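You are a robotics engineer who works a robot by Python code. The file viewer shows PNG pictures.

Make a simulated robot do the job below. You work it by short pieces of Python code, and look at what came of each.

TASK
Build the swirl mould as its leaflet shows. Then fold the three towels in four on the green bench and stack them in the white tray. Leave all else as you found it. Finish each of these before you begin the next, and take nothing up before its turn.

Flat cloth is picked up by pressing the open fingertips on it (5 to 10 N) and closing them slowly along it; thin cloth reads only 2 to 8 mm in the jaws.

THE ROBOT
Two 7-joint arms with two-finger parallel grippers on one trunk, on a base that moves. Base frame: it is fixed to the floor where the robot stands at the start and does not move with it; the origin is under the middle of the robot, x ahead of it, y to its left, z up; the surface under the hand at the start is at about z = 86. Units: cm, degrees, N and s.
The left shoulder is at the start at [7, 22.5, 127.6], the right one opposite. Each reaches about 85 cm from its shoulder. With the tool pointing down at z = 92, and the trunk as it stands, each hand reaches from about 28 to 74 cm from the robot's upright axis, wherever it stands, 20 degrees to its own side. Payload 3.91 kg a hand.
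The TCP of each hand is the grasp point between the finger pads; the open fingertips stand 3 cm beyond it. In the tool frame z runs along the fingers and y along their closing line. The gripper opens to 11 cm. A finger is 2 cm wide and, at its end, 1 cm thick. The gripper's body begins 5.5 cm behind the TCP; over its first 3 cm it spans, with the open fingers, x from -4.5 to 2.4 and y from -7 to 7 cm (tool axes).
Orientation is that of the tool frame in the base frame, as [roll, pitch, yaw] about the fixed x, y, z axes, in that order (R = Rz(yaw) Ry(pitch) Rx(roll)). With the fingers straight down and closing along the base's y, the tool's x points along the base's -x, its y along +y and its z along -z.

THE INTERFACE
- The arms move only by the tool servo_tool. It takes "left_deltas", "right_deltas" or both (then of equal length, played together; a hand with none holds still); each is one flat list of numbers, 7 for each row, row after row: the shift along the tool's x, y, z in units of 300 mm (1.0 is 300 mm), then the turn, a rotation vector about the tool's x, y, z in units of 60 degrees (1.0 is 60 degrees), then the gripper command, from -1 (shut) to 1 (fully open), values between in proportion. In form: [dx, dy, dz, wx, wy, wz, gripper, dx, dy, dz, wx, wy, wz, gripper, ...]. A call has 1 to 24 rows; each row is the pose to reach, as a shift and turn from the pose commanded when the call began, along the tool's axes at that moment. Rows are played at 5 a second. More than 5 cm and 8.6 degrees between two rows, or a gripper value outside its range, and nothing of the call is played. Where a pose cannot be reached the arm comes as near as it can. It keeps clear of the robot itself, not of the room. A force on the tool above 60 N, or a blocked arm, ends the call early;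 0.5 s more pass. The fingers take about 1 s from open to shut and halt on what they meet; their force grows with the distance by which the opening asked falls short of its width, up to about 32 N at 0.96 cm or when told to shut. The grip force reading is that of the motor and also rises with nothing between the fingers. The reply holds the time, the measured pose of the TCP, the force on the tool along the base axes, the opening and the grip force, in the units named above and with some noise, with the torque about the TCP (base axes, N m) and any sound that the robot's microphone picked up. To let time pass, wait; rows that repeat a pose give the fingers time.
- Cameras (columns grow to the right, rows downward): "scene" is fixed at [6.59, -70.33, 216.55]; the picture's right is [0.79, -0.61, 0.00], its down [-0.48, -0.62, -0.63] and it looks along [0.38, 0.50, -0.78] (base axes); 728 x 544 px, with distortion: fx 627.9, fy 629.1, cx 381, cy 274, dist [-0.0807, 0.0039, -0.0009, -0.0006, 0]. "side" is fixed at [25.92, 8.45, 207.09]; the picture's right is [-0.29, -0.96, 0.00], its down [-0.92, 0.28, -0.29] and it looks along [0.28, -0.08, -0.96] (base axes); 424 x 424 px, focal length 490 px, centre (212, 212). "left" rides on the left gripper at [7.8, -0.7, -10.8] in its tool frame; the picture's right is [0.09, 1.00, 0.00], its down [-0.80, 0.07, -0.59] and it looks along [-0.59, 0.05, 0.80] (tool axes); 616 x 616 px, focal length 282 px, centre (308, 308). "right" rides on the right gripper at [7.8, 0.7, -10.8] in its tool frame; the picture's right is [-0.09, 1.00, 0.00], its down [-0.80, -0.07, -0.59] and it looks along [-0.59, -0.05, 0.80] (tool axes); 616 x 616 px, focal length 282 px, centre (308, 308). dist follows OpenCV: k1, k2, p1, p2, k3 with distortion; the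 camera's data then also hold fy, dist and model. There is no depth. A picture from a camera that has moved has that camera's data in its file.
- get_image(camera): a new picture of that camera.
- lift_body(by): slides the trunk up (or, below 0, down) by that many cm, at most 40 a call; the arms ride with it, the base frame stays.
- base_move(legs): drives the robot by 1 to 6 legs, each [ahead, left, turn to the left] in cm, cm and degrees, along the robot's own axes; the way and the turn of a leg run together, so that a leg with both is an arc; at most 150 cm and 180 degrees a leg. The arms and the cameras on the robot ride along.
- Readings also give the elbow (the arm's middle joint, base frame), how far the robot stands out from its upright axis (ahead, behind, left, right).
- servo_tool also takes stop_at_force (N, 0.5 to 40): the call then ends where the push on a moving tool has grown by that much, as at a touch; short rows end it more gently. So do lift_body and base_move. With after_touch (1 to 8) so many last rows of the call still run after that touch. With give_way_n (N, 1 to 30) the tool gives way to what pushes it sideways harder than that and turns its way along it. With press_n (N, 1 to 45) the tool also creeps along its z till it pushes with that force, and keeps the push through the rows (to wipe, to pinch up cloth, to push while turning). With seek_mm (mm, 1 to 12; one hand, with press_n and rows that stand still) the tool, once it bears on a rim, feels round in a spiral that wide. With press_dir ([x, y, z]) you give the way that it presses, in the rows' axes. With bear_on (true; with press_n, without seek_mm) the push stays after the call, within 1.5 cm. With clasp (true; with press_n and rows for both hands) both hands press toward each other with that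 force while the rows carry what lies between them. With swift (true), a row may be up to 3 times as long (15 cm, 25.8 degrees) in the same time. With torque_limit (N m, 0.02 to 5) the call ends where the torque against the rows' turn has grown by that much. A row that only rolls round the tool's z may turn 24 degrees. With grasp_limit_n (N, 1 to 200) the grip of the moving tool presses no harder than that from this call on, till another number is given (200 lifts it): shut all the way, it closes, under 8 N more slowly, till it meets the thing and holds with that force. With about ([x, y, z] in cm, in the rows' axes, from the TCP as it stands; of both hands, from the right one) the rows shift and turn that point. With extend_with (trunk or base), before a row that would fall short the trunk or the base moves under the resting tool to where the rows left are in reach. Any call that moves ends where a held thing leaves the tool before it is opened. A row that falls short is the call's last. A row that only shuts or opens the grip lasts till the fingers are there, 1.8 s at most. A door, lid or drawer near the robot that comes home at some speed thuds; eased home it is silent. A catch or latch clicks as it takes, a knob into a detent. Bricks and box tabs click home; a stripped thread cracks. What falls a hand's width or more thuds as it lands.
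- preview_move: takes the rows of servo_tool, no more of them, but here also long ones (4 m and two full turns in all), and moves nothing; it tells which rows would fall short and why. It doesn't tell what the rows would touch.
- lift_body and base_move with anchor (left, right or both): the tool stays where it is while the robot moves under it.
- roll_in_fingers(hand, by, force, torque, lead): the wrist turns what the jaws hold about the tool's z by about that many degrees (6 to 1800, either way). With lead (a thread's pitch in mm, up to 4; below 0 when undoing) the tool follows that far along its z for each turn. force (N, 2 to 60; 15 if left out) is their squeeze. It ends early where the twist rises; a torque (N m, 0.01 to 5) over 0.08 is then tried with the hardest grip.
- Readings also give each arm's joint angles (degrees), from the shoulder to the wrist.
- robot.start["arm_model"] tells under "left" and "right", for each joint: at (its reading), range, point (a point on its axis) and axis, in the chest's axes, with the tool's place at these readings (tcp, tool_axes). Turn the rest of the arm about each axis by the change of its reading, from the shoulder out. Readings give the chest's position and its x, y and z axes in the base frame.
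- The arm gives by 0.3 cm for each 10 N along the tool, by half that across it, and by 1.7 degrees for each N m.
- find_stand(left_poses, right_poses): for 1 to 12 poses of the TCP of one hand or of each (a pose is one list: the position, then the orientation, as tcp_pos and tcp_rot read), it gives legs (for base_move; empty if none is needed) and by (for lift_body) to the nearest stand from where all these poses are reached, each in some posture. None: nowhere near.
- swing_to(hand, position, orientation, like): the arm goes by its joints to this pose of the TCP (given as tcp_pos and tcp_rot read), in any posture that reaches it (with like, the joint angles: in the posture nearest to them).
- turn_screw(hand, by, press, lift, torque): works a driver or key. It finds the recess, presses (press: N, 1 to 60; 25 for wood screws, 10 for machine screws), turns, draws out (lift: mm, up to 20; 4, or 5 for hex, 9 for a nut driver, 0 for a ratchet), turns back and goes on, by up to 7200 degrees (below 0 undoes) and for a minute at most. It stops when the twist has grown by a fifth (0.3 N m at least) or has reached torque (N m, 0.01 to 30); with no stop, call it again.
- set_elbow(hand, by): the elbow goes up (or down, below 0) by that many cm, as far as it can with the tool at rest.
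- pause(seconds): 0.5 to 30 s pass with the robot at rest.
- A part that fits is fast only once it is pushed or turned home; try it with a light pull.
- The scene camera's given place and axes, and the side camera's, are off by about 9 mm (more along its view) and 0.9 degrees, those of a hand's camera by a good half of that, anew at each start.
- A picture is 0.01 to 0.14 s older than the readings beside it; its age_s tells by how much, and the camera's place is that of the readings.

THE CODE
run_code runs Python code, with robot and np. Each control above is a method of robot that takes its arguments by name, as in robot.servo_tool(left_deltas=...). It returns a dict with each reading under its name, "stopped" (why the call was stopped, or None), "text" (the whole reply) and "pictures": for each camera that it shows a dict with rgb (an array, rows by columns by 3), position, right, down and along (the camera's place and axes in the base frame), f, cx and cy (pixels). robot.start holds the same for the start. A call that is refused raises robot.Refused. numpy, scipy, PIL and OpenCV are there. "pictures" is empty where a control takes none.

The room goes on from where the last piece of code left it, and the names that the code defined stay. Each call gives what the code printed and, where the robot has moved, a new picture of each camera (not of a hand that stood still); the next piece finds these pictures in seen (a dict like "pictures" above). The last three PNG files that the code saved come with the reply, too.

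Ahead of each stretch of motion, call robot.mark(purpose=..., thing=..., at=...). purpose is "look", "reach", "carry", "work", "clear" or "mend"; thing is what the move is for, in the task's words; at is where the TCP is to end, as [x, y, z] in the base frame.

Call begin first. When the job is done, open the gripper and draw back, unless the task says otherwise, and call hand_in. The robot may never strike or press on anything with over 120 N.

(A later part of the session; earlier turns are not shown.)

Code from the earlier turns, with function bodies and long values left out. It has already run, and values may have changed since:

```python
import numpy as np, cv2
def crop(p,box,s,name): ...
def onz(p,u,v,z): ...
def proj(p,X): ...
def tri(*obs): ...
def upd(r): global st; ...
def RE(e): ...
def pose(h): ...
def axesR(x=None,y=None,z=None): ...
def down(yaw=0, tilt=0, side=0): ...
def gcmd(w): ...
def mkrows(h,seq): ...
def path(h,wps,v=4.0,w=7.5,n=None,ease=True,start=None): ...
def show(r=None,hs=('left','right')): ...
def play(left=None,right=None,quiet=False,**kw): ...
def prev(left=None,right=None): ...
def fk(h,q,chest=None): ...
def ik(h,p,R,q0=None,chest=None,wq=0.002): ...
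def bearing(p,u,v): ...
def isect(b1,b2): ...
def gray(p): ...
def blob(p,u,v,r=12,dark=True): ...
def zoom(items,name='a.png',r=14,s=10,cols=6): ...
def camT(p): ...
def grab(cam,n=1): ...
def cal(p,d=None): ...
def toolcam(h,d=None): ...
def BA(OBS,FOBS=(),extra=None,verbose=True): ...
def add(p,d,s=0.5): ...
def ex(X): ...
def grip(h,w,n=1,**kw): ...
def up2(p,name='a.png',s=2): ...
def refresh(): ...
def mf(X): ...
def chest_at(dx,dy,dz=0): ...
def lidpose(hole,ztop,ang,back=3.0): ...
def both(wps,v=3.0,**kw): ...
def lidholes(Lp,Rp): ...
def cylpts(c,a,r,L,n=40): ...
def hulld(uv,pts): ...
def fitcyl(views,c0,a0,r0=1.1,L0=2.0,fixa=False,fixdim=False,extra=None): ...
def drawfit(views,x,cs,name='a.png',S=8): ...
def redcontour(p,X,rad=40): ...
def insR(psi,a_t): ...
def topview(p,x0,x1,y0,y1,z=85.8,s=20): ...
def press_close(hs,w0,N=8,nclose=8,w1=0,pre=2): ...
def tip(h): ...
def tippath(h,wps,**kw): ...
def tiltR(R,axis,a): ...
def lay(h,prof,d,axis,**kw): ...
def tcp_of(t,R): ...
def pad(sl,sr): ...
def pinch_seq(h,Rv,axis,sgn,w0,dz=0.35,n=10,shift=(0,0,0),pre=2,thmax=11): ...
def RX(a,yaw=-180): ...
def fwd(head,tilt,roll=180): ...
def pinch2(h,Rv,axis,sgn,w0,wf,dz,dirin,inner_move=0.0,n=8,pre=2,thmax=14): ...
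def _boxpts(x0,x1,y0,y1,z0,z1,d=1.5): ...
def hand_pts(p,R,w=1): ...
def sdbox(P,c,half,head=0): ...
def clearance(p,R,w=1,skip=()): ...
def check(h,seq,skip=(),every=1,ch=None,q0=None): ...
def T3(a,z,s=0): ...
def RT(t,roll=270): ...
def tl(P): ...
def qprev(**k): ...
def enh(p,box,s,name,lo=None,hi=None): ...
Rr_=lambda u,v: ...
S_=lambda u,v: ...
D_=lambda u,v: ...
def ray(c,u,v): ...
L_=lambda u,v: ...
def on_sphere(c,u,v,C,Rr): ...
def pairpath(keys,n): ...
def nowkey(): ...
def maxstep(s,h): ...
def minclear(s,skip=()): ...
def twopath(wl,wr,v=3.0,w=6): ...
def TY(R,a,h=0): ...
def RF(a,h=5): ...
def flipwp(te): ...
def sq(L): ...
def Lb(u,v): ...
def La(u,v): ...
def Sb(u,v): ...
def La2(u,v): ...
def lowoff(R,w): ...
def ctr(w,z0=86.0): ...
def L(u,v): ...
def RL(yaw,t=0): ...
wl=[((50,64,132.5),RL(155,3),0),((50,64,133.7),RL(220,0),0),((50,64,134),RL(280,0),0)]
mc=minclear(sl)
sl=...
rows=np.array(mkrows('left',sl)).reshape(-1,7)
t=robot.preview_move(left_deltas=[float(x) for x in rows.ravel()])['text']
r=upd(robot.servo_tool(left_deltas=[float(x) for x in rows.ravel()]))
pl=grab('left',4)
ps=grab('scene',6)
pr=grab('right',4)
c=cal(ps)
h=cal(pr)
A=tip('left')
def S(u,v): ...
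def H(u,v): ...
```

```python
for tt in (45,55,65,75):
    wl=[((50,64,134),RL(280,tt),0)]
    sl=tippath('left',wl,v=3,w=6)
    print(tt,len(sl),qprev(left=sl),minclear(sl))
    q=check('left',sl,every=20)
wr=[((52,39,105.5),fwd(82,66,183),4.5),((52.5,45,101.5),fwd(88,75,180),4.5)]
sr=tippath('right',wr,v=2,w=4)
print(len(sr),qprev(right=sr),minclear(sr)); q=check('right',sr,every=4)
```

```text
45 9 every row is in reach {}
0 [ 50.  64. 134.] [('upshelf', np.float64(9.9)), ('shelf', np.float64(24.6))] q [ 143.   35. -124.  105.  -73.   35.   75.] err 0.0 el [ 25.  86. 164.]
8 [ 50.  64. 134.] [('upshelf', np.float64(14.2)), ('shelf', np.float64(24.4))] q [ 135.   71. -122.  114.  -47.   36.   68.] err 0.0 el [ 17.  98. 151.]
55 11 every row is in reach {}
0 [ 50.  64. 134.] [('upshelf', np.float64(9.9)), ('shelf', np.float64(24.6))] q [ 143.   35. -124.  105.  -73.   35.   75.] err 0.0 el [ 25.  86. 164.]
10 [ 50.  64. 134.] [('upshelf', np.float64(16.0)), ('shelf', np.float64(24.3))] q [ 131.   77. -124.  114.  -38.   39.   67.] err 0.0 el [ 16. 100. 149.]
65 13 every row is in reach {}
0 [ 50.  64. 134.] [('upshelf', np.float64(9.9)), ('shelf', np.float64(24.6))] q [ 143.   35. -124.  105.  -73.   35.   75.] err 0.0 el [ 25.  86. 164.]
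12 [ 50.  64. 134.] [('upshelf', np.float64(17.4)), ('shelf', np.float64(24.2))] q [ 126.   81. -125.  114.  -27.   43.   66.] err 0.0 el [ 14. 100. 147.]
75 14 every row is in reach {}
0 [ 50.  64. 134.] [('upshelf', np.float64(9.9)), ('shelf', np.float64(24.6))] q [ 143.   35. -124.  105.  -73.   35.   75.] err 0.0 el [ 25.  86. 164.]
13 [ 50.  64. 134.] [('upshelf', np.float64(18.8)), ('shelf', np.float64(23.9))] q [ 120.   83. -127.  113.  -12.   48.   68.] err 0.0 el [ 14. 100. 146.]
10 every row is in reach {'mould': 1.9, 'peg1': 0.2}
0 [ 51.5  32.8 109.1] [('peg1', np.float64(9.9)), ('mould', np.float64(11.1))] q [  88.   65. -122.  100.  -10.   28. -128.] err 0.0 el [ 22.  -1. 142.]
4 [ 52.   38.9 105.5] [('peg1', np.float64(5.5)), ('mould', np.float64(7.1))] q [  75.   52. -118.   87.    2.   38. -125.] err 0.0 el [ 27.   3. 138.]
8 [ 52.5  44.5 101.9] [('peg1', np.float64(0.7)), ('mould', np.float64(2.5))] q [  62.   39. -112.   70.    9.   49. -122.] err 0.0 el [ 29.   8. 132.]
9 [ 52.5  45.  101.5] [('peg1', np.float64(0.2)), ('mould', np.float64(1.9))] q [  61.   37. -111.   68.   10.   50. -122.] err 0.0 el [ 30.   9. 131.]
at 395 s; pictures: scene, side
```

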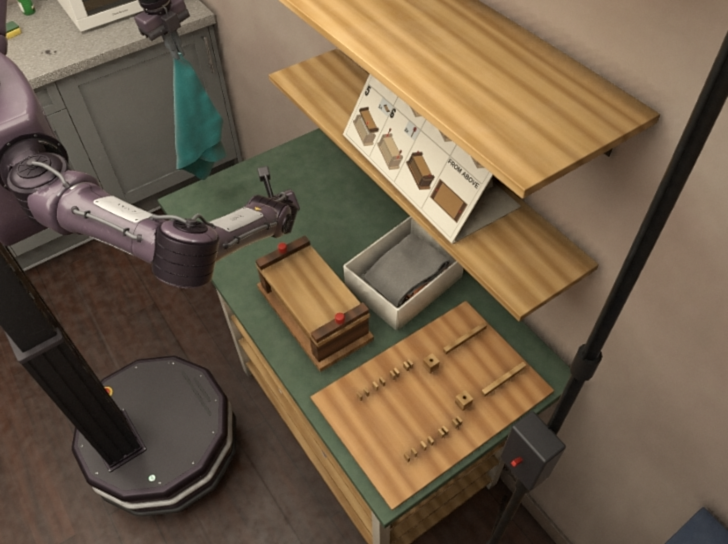

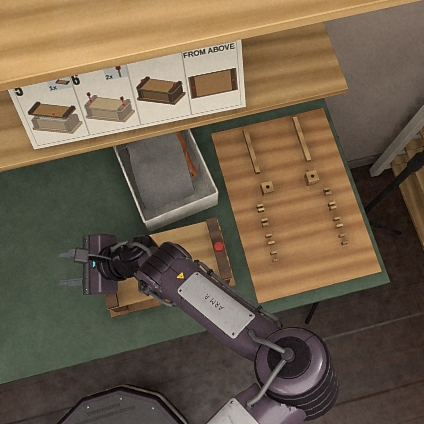

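```python
wl=[((50,64,141),RL(280,65),0)]
wr=[((52.5,44,107),fwd(88,75,180),4.5)]
sl,sr=twopath(wl,wr,v=2,w=5.5)
t=qprev(left=sl,right=sr); ml,mr=minclear(sl),minclear(sr); print(len(sl),t,ml,mr)
assert 'every row' in t and min(list(ml.values())+list(mr.values()),default=5)>3
play(left=sl,right=sr)
upd(robot.pause(seconds=1.5))
ps=grab('scene',3); pr=grab('right',3); pl=grab('left',3)
enh(ps,(140,20,250,200),7,'a.png',lo=20,hi=130); up2(pr,'b.png'); up2(pl,'c.png')
```

```text
14 every row is in reach {} {}
left p [49.32, 66.65, 142.2] rot [163.2, 65.4, 85.0] F [-0.5, -0.4, 3.4] T [0.54, 0.3, 0.09] w 0.26 gf 31.9 J [131.6, 81.4, -117.6, 114.0, -33.0, 46.3, 73.0] el [13.8, 100.0, 147.5]
right p [52.32, 41.16, 107.8] rot [-179.3, -74.9, 87.7] F [-2.8, -1.2, 0.3] T [-0.03, -0.16, -0.51] w 4.3 gf 0.1 J [68.7, 44.8, -112.2, 79.6, 6.1, 47.1, -121.0] el [28.7, 5.7, 135.1]
  | left joints allow a turn about the tool's z of: [250.0, -100.0]
  | right joints allow a turn about the tool's z of: [350.0, -80.0]
at 402 s; pictures: scene, right, left, side, a.png, b.png, c.png
```

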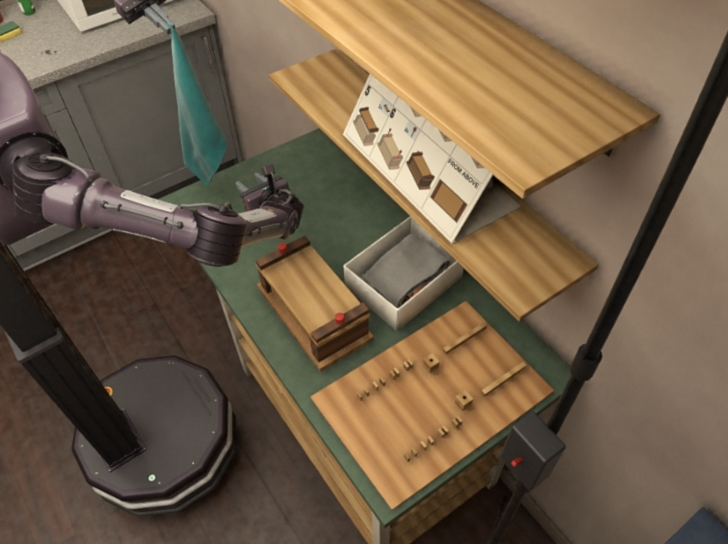

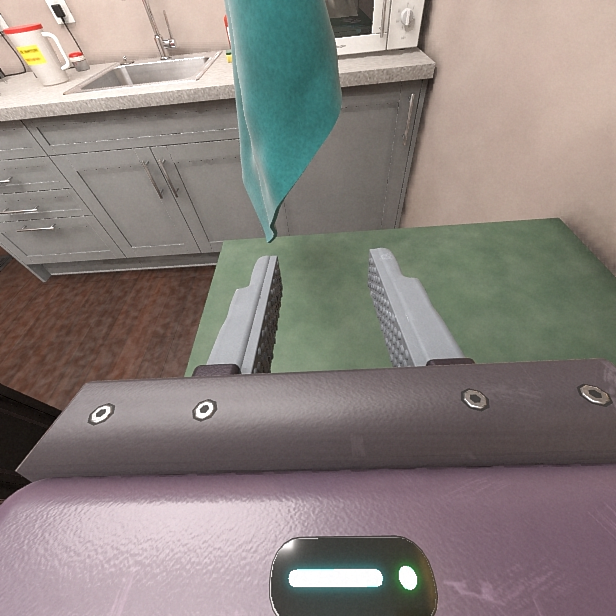

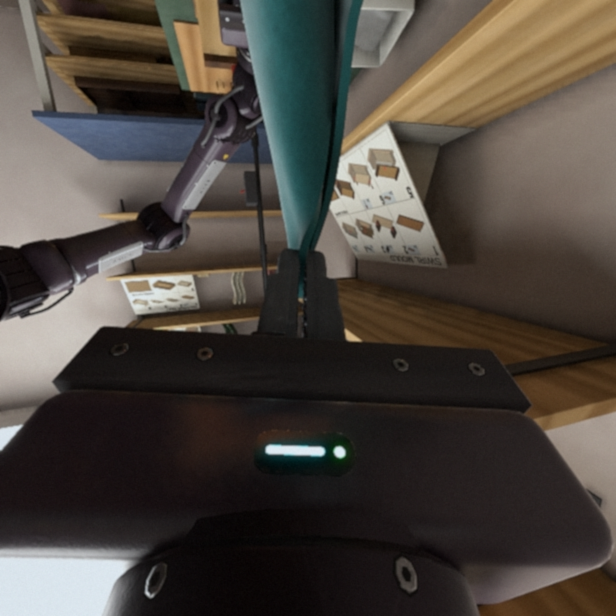

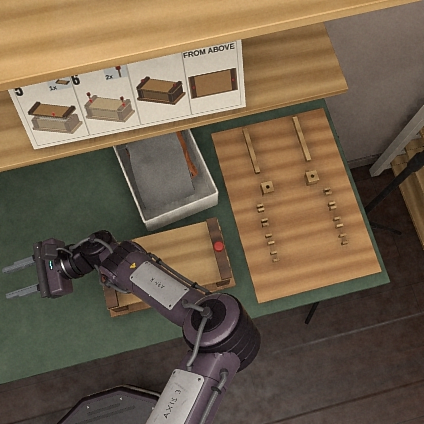

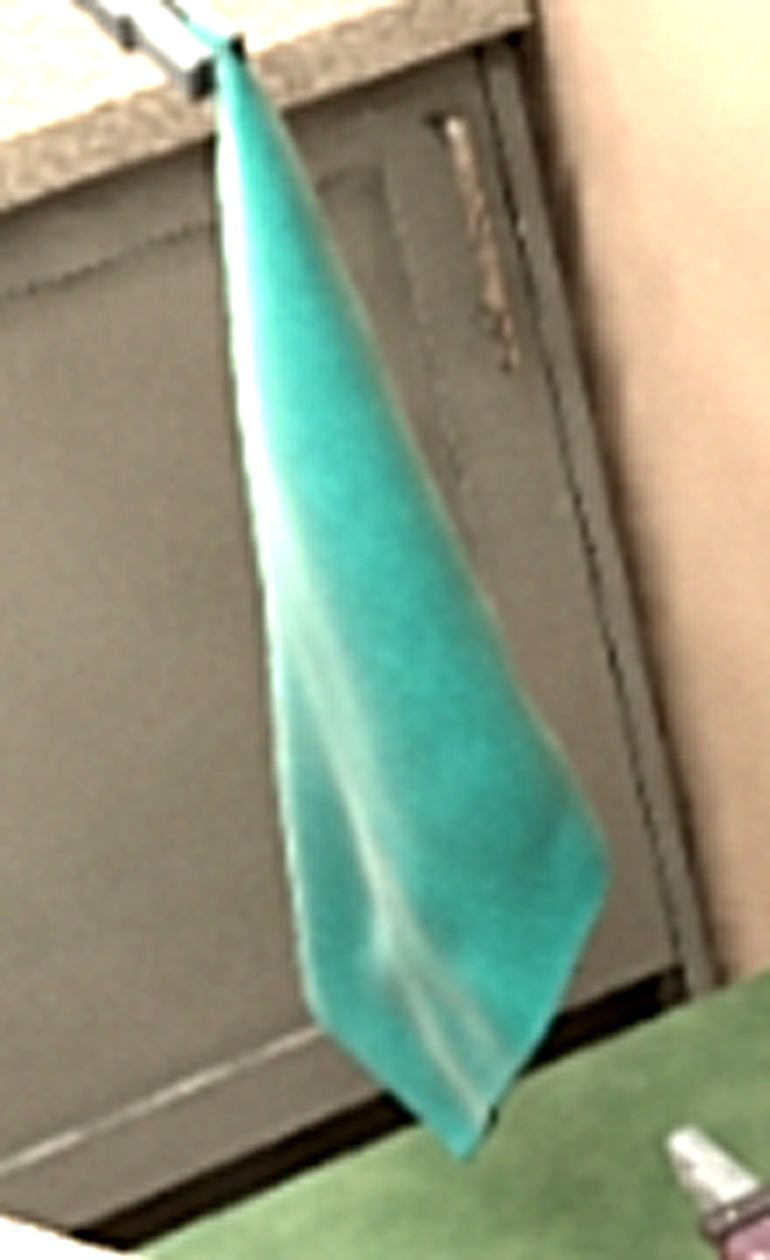

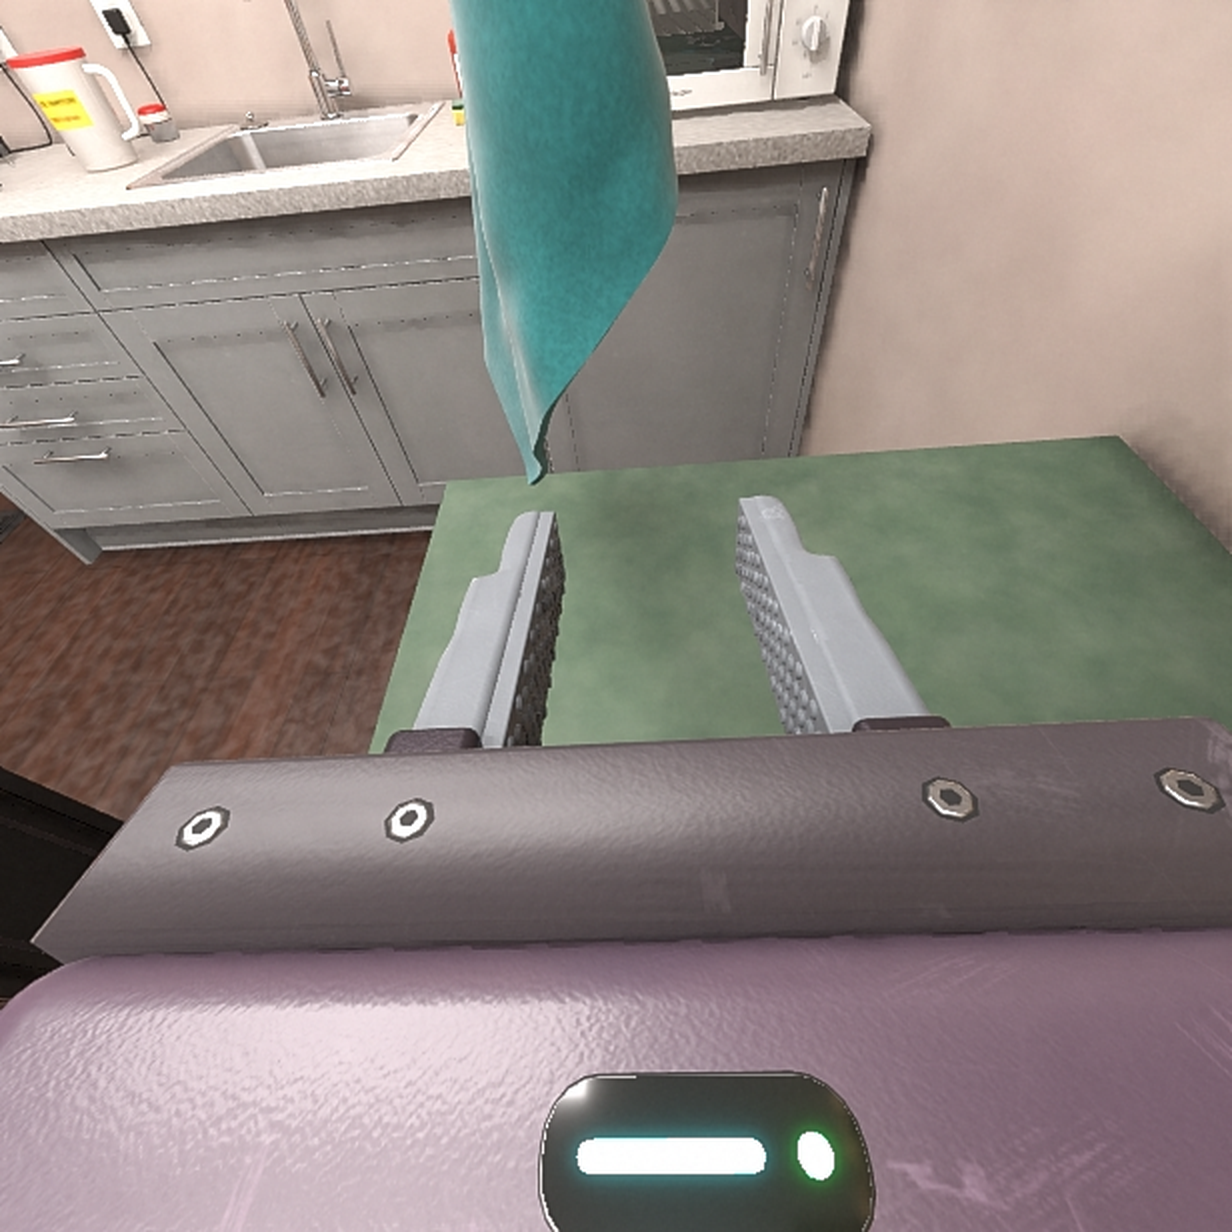

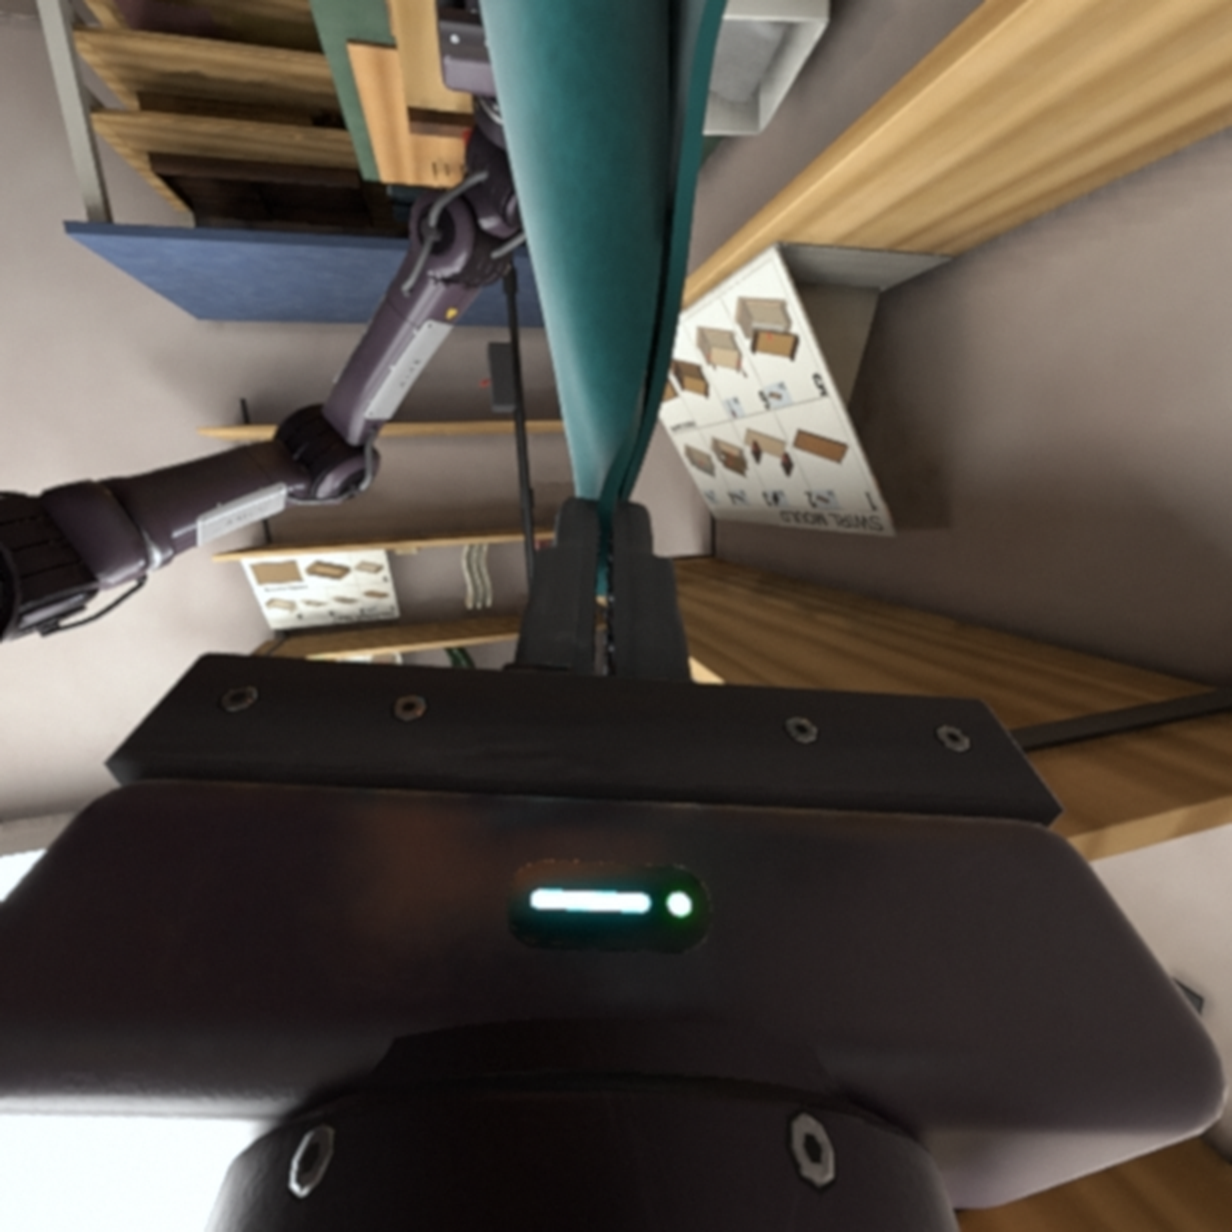

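```python
ps=grab('scene',6); pr=grab('right',4); pl=grab('left',8)
enh(pl,(255,130,365,310),7,'a.png',lo=0,hi=130); enh(pl,(230,0,380,180),6,'b.png',lo=0,hi=130)
enh(pr,(210,0,360,250),5,'c.png')
c=cal(ps); h=cal(pr); l=cal(pl); A=tip('left')
def S(u,v): return (c,140+u/7,20+v/7)
for nm,o in dict(bottom=(S(467,1160),(h,535/2,484/2)),lb=(S(310,1003),(h,485/2,355/2)),rb=(S(610,870),(h,678/2,205/2))).items():
    X,e=tri(*o); print(nm,X,e,round(float(np.linalg.norm(X-A)),1))
print(A,l['position'])
```

```text
bottom [46.65 60.36 96.3 ] [0.08, 0.08] 45.0
lb [ 44.28  67.07 101.01] [0.06, 0.06] 40.5
rb [ 54.09  56.02 110.36] [0.44, 0.44] 31.9
[ 49.96  63.98 140.99] [ 46.82  79.87 139.69]
at 402 s; pictures: a.png, b.png, c.png
```

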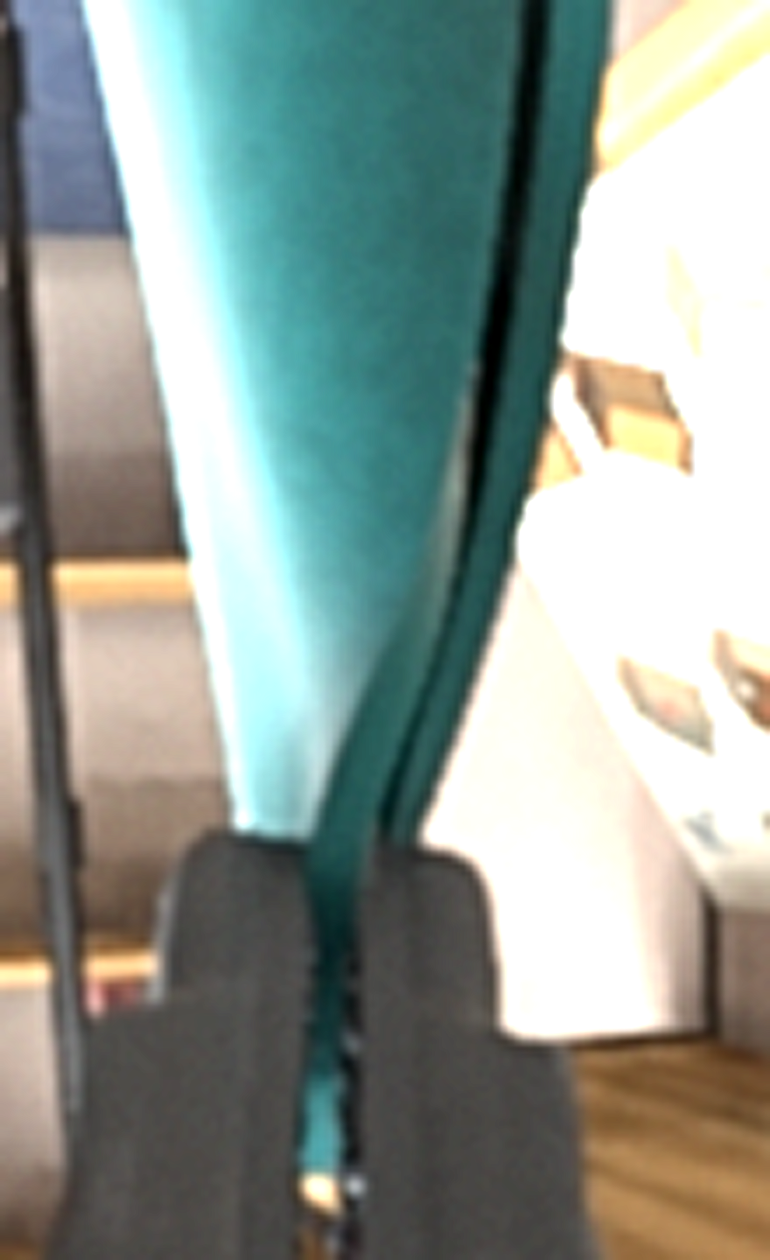

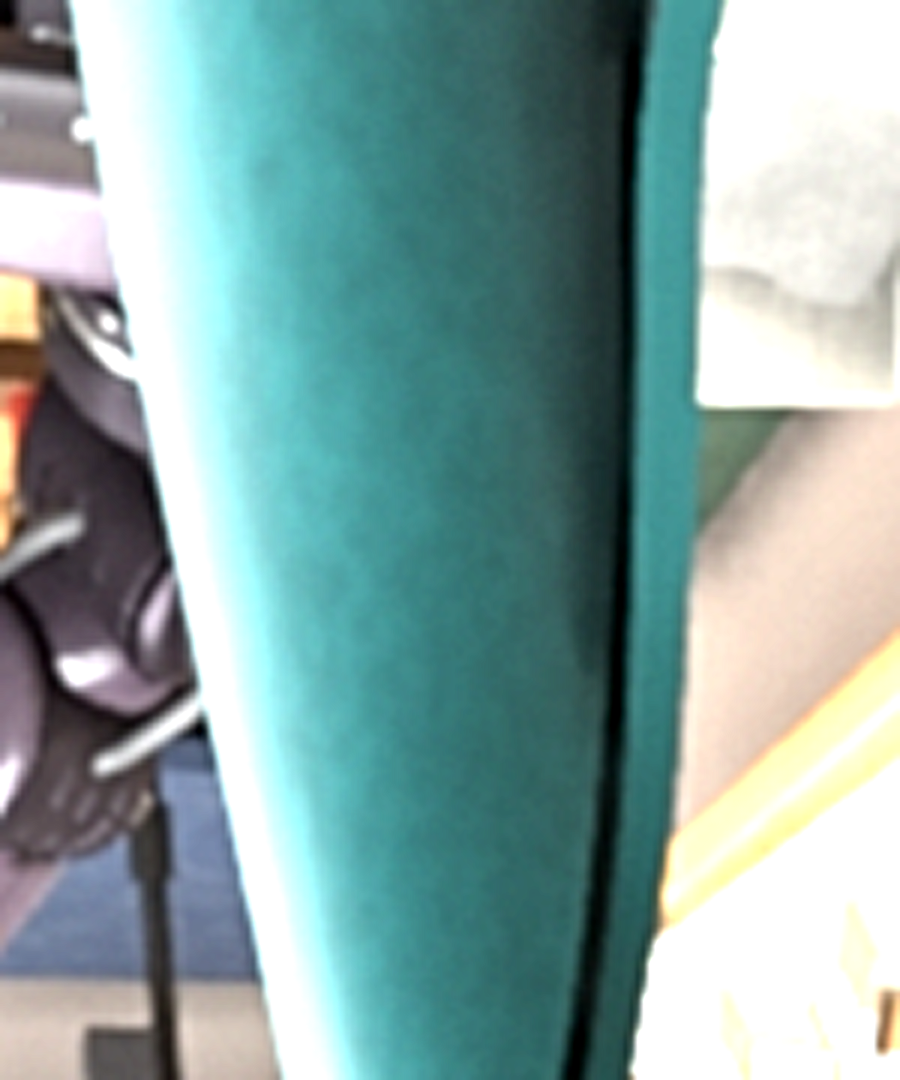

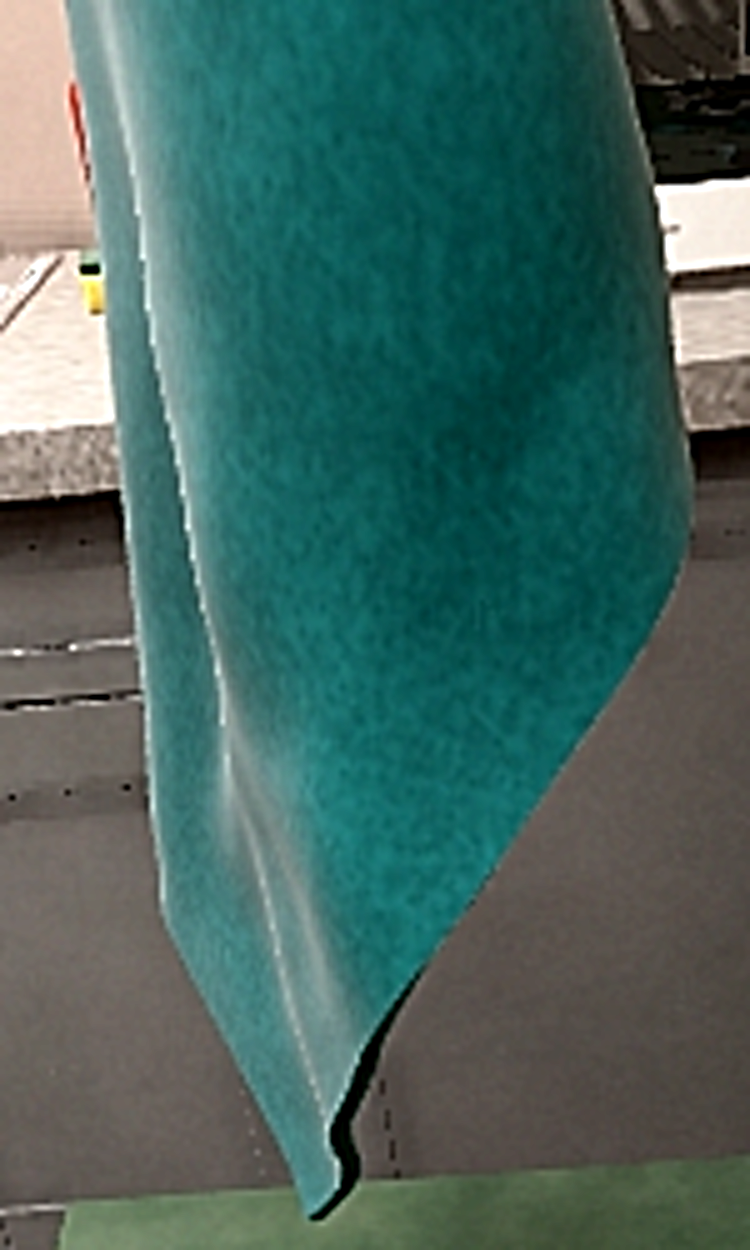

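```python
def RL2(t,roll): return tiltR(fwd(-80,t,roll),[0,1,0],-7)
print(np.degrees((RL2(65,0).inv()*pose('left')[1]).magnitude()))
wl=[((50,64,139.5),RL2(42,-45),0),((50,64,138),RL2(20,-90),0),((50,64,136.5),RL2(0,-135),0)]
wr=[((50,44.3,109),fwd(85,77,180),4.5),((47.5,44.7,111),fwd(82,79,180),4.5),((45,45,113),fwd(78,81,180),4.5)]
sl,sr=twopath(wl,wr,v=2,w=7.6)
t=qprev(left=sl,right=sr); ml,mr=minclear(sl),minclear(sr); print(len(sl),maxstep(sl,'left'),t,ml,mr)
assert 'every row' in t and min(list(ml.values())+list(mr.values()),default=5)>3 and maxstep(sl,'left')[1]<8.5
robot.mark(purpose='reach',thing='teal towel',at=[46.5,58,113.5])
play(left=sl,right=sr)
upd(robot.pause(seconds=1.5))
ps=grab('scene',3); pr=grab('right',3); pl=grab('left',3)
enh(ps,(140,30,260,220),7,'a.png',lo=20,hi=130); up2(pr,'b.png'); enh(pl,(190,20,430,300),4,'c.png')
```

```text
0.28611629342685696
22 [0.3 7.2] every row is in reach {'upshelf': 4.7} {}
left p [49.6, 64.02, 139.53] rot [-175.9, -5.8, -35.2] F [1.2, 1.4, 0.5] T [-0.34, -0.01, 0.05] w 0.26 gf 31.9 J [149.3, 29.2, -128.0, 103.2, -72.4, 40.7, -59.5] el [23.2, 83.8, 166.6]
right p [44.39, 42.1, 113.46] rot [178.8, -81.0, 79.1] F [-1.8, -1.6, 0.9] T [0.06, 0.0, -0.38] w 4.3 gf 0.1 J [65.4, 61.5, -111.1, 108.2, 12.6, 29.3, -123.8] el [22.1, -0.0, 136.7]
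  | left joints allow a turn about the tool's z of: [120.0, -230.0]
  | right joints allow a turn about the tool's z of: [310.0, -60.0]
at 410 s; pictures: scene, right, left, side, a.png, b.png, c.png
```

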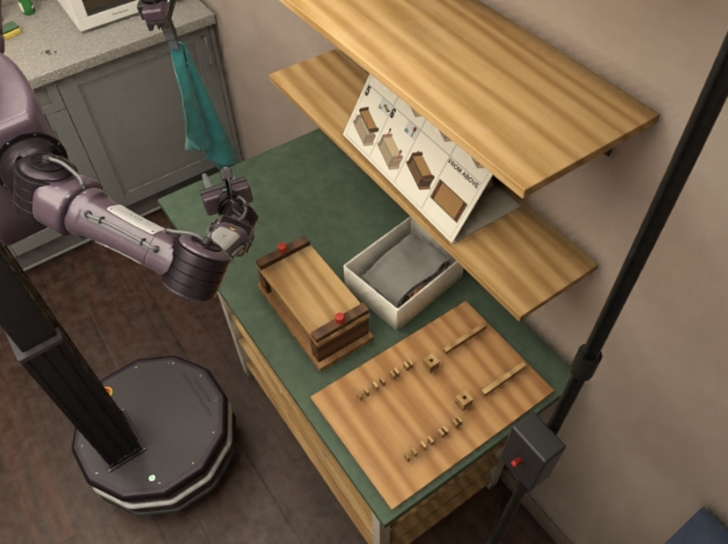

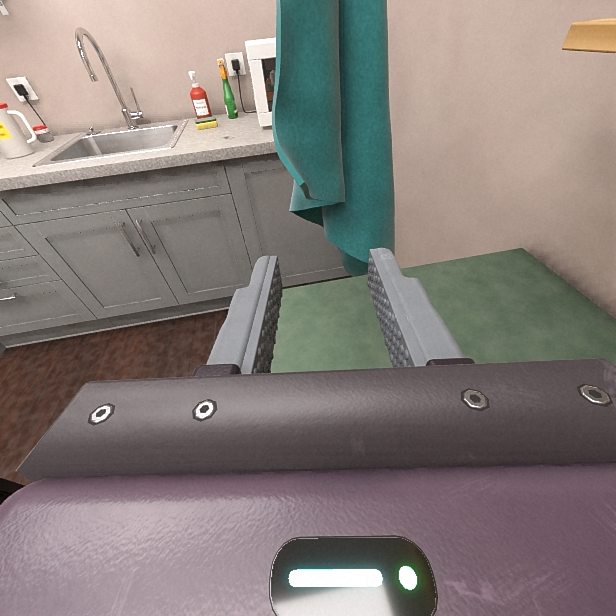

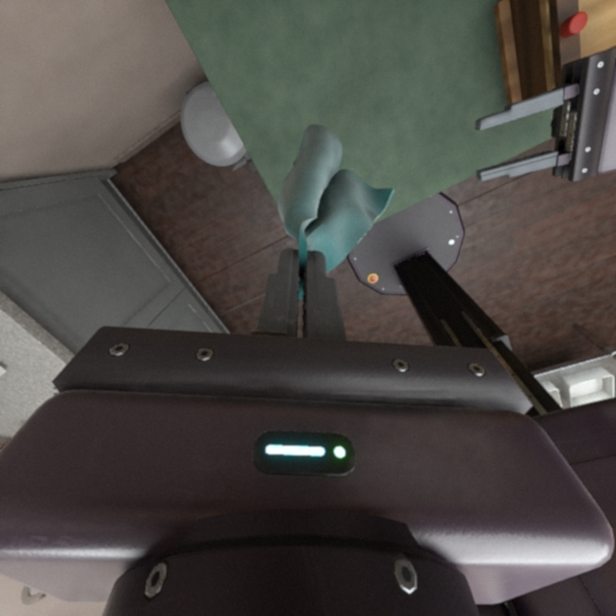

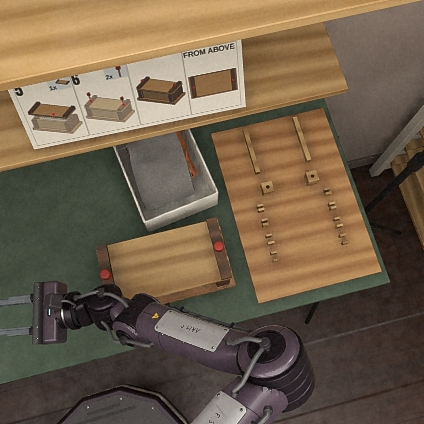

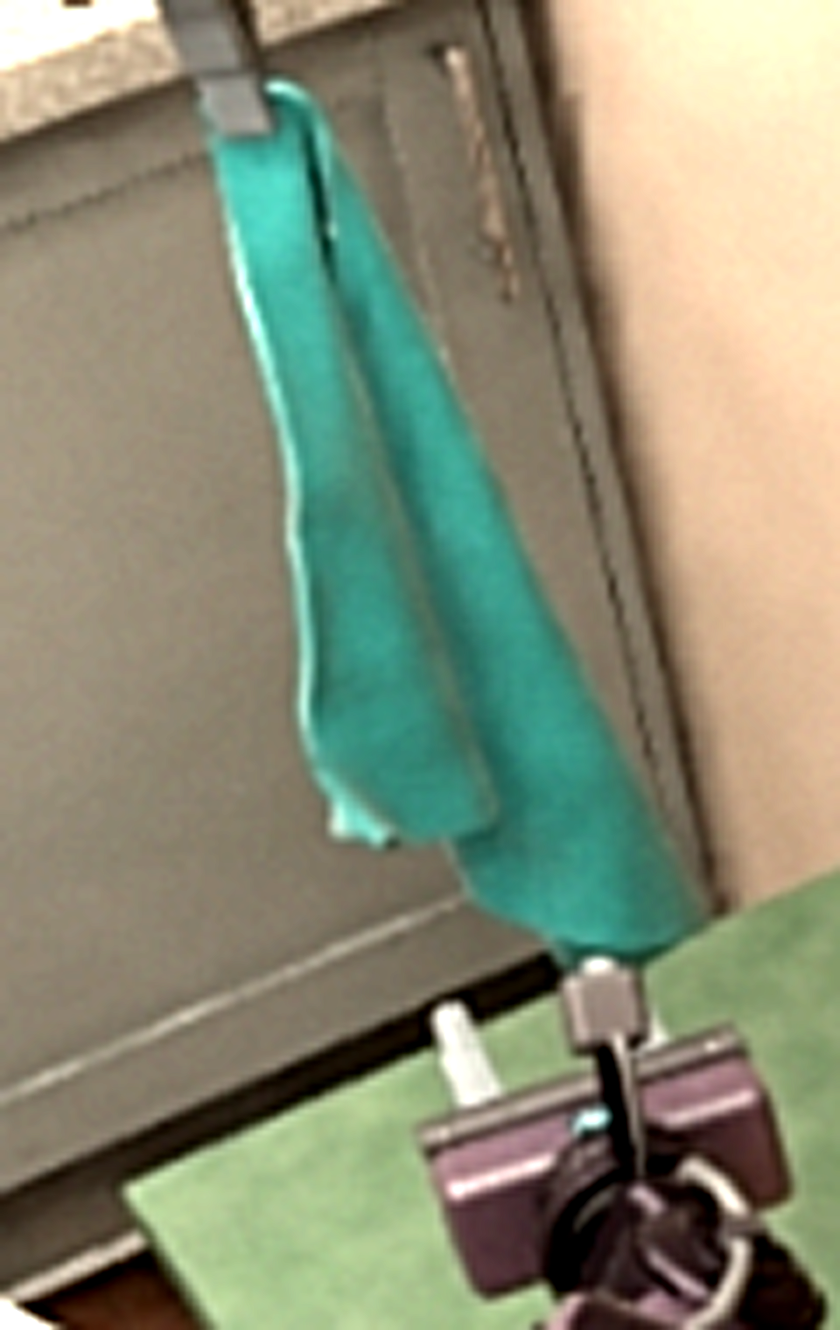

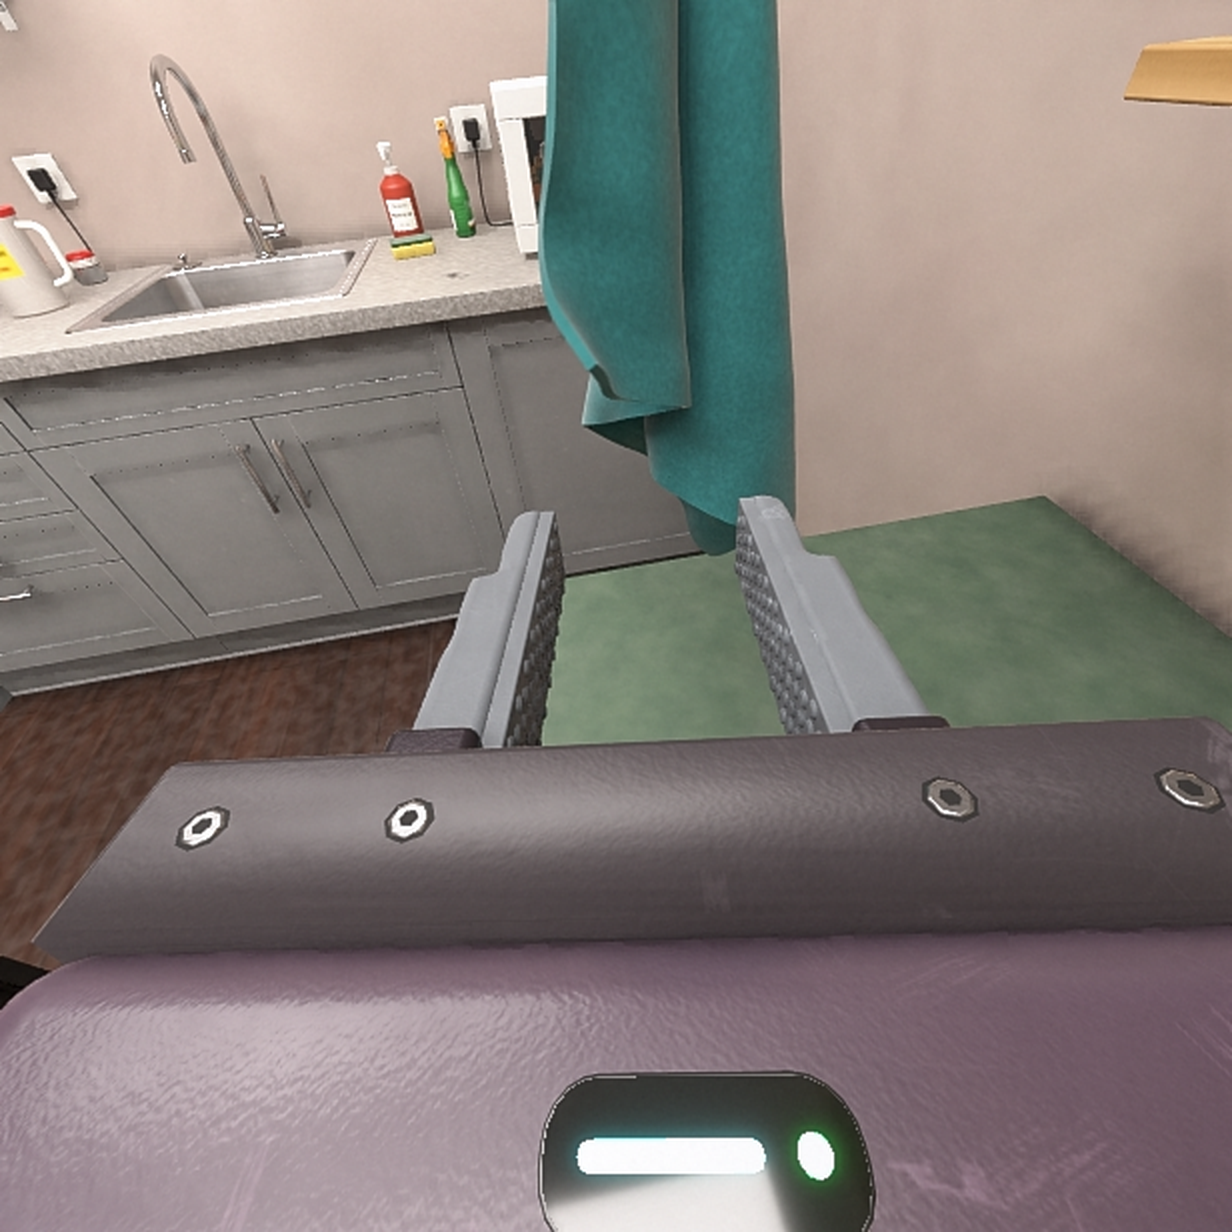

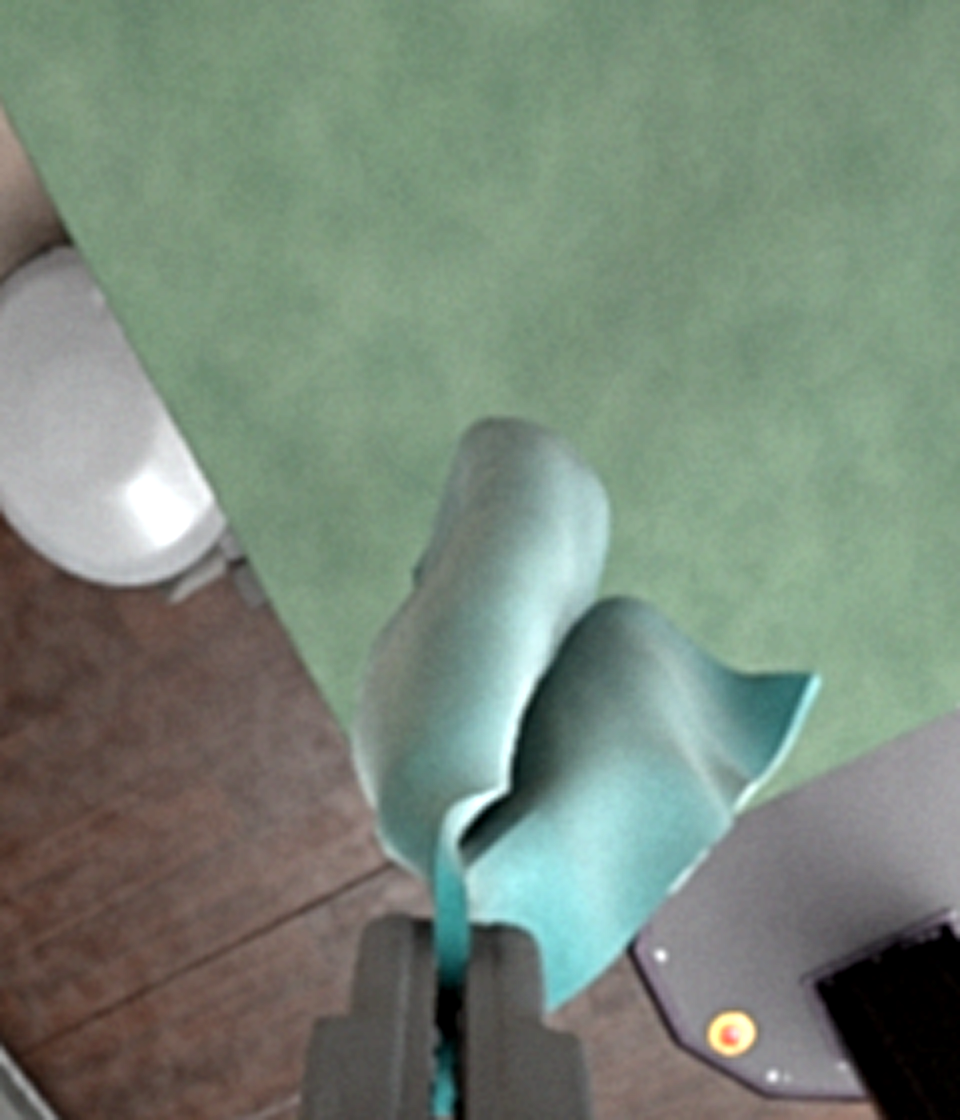

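```python
ps=grab('scene',4); pr=grab('right',4); pl=grab('left',4)
enh(pr,(255,100,365,240),8,'a.png',lo=10,hi=170); enh(pl,(320,155,410,280),9,'b.png')
c=cal(ps); h=cal(pr); l=cal(pl); A=tip('left')
X,e=tri((h,295,184.5),(l,190+815/4,20+680/4)); print(X,e,np.linalg.norm(X-A))
print(proj(c,X), (140+385/7,30+840/7))
```

```text
[ 45.64  54.97 113.26] [0.22, 0.22] 25.342276424926258
[198.96 149.72] (195.0, 150.0)
at 411 s; pictures: a.png, b.png
```

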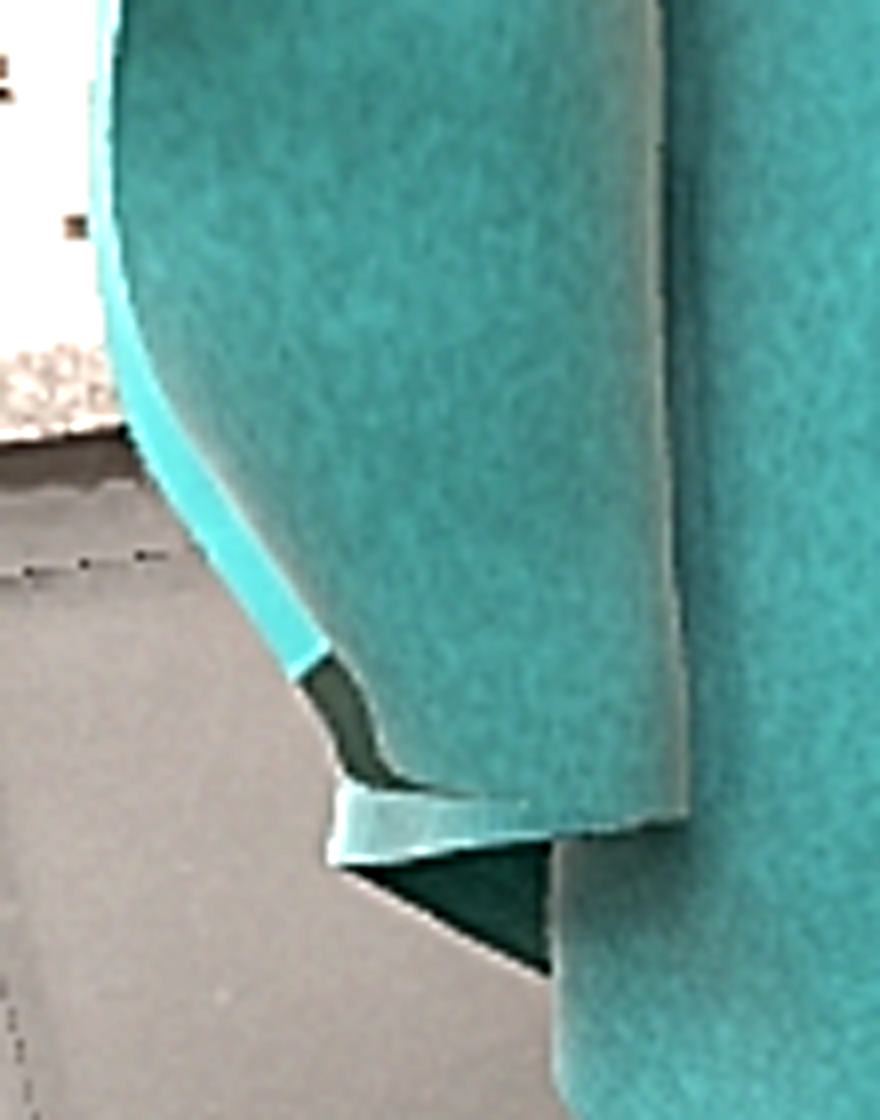

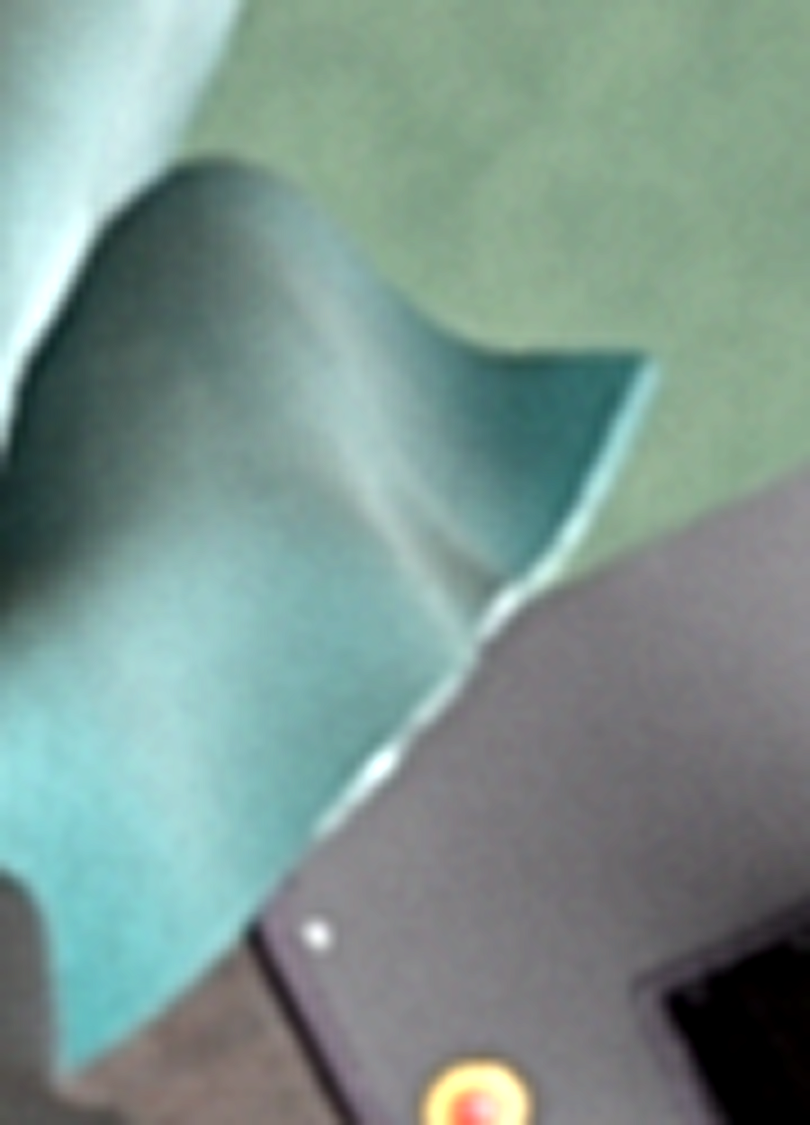

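```python
def H(u,v): return (h,255+u/8,100+v/8)
def L(u,v): return (l,320+u/9,155+v/9)
D,e=tri(H(315,665),L(652,358)); print('D',D,e)
def best(pt,poly):
    P=np.array(poly,float); tt=np.linspace(0,len(P)-1,80); Q=np.stack([np.interp(tt,range(len(P)),P[:,i]) for i in (0,1)],1)
    rs=[tri(H(*pt),L(*q)) for q in Q]; i=int(np.argmin([r[1][0] for r in rs])); return rs[i],Q[i].round()
sh=[(652,358),(600,470),(548,562),(490,622),(440,700),(380,765),(320,835)]
for pt in [(235,545),(150,420),(108,250),(108,50)]:
    r_,q_=best(pt,sh); print(pt,r_,q_,(r_[0]-D).round(1))
for hp,lp in [((362,740),(540,352)),((385,782),(470,345)),((520,800),(350,240))]:
    r_=tri(H(*hp),L(*lp)); print(hp,r_,(r_[0]-D).round(1))
```

```text
D [ 45.43  55.28 113.3 ] [0.0, 0.0]
(235, 545) (array([ 44.93,  56.17, 114.16]), [0.0, 0.0]) [616. 435.] [-0.5  0.9  0.9]
(150, 420) (array([ 44.41,  57.18, 115.03]), [0.01, 0.01]) [573. 518.] [-1.   1.9  1.7]
(108, 250) (array([ 44.31,  57.97, 116.26]), [0.0, 0.0]) [536. 574.] [-1.1  2.7  3. ]
(108, 50) (array([ 44.62,  58.34, 117.7 ]), [0.01, 0.01]) [519. 592.] [-0.8  3.1  4.4]
(362, 740) (array([ 45.98,  56.49, 112.01]), [0.02, 0.02]) [ 0.5  1.2 -1.3]
(385, 782) (array([ 46.35,  57.28, 111.17]), [0.02, 0.02]) [ 0.9  2.  -2.1]
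(520, 800) (array([ 48.21,  58.24, 110.22]), [0.19, 0.19]) [ 2.8  3.  -3.1]
at 411 s; pictures: none, as the robot has not moved
```

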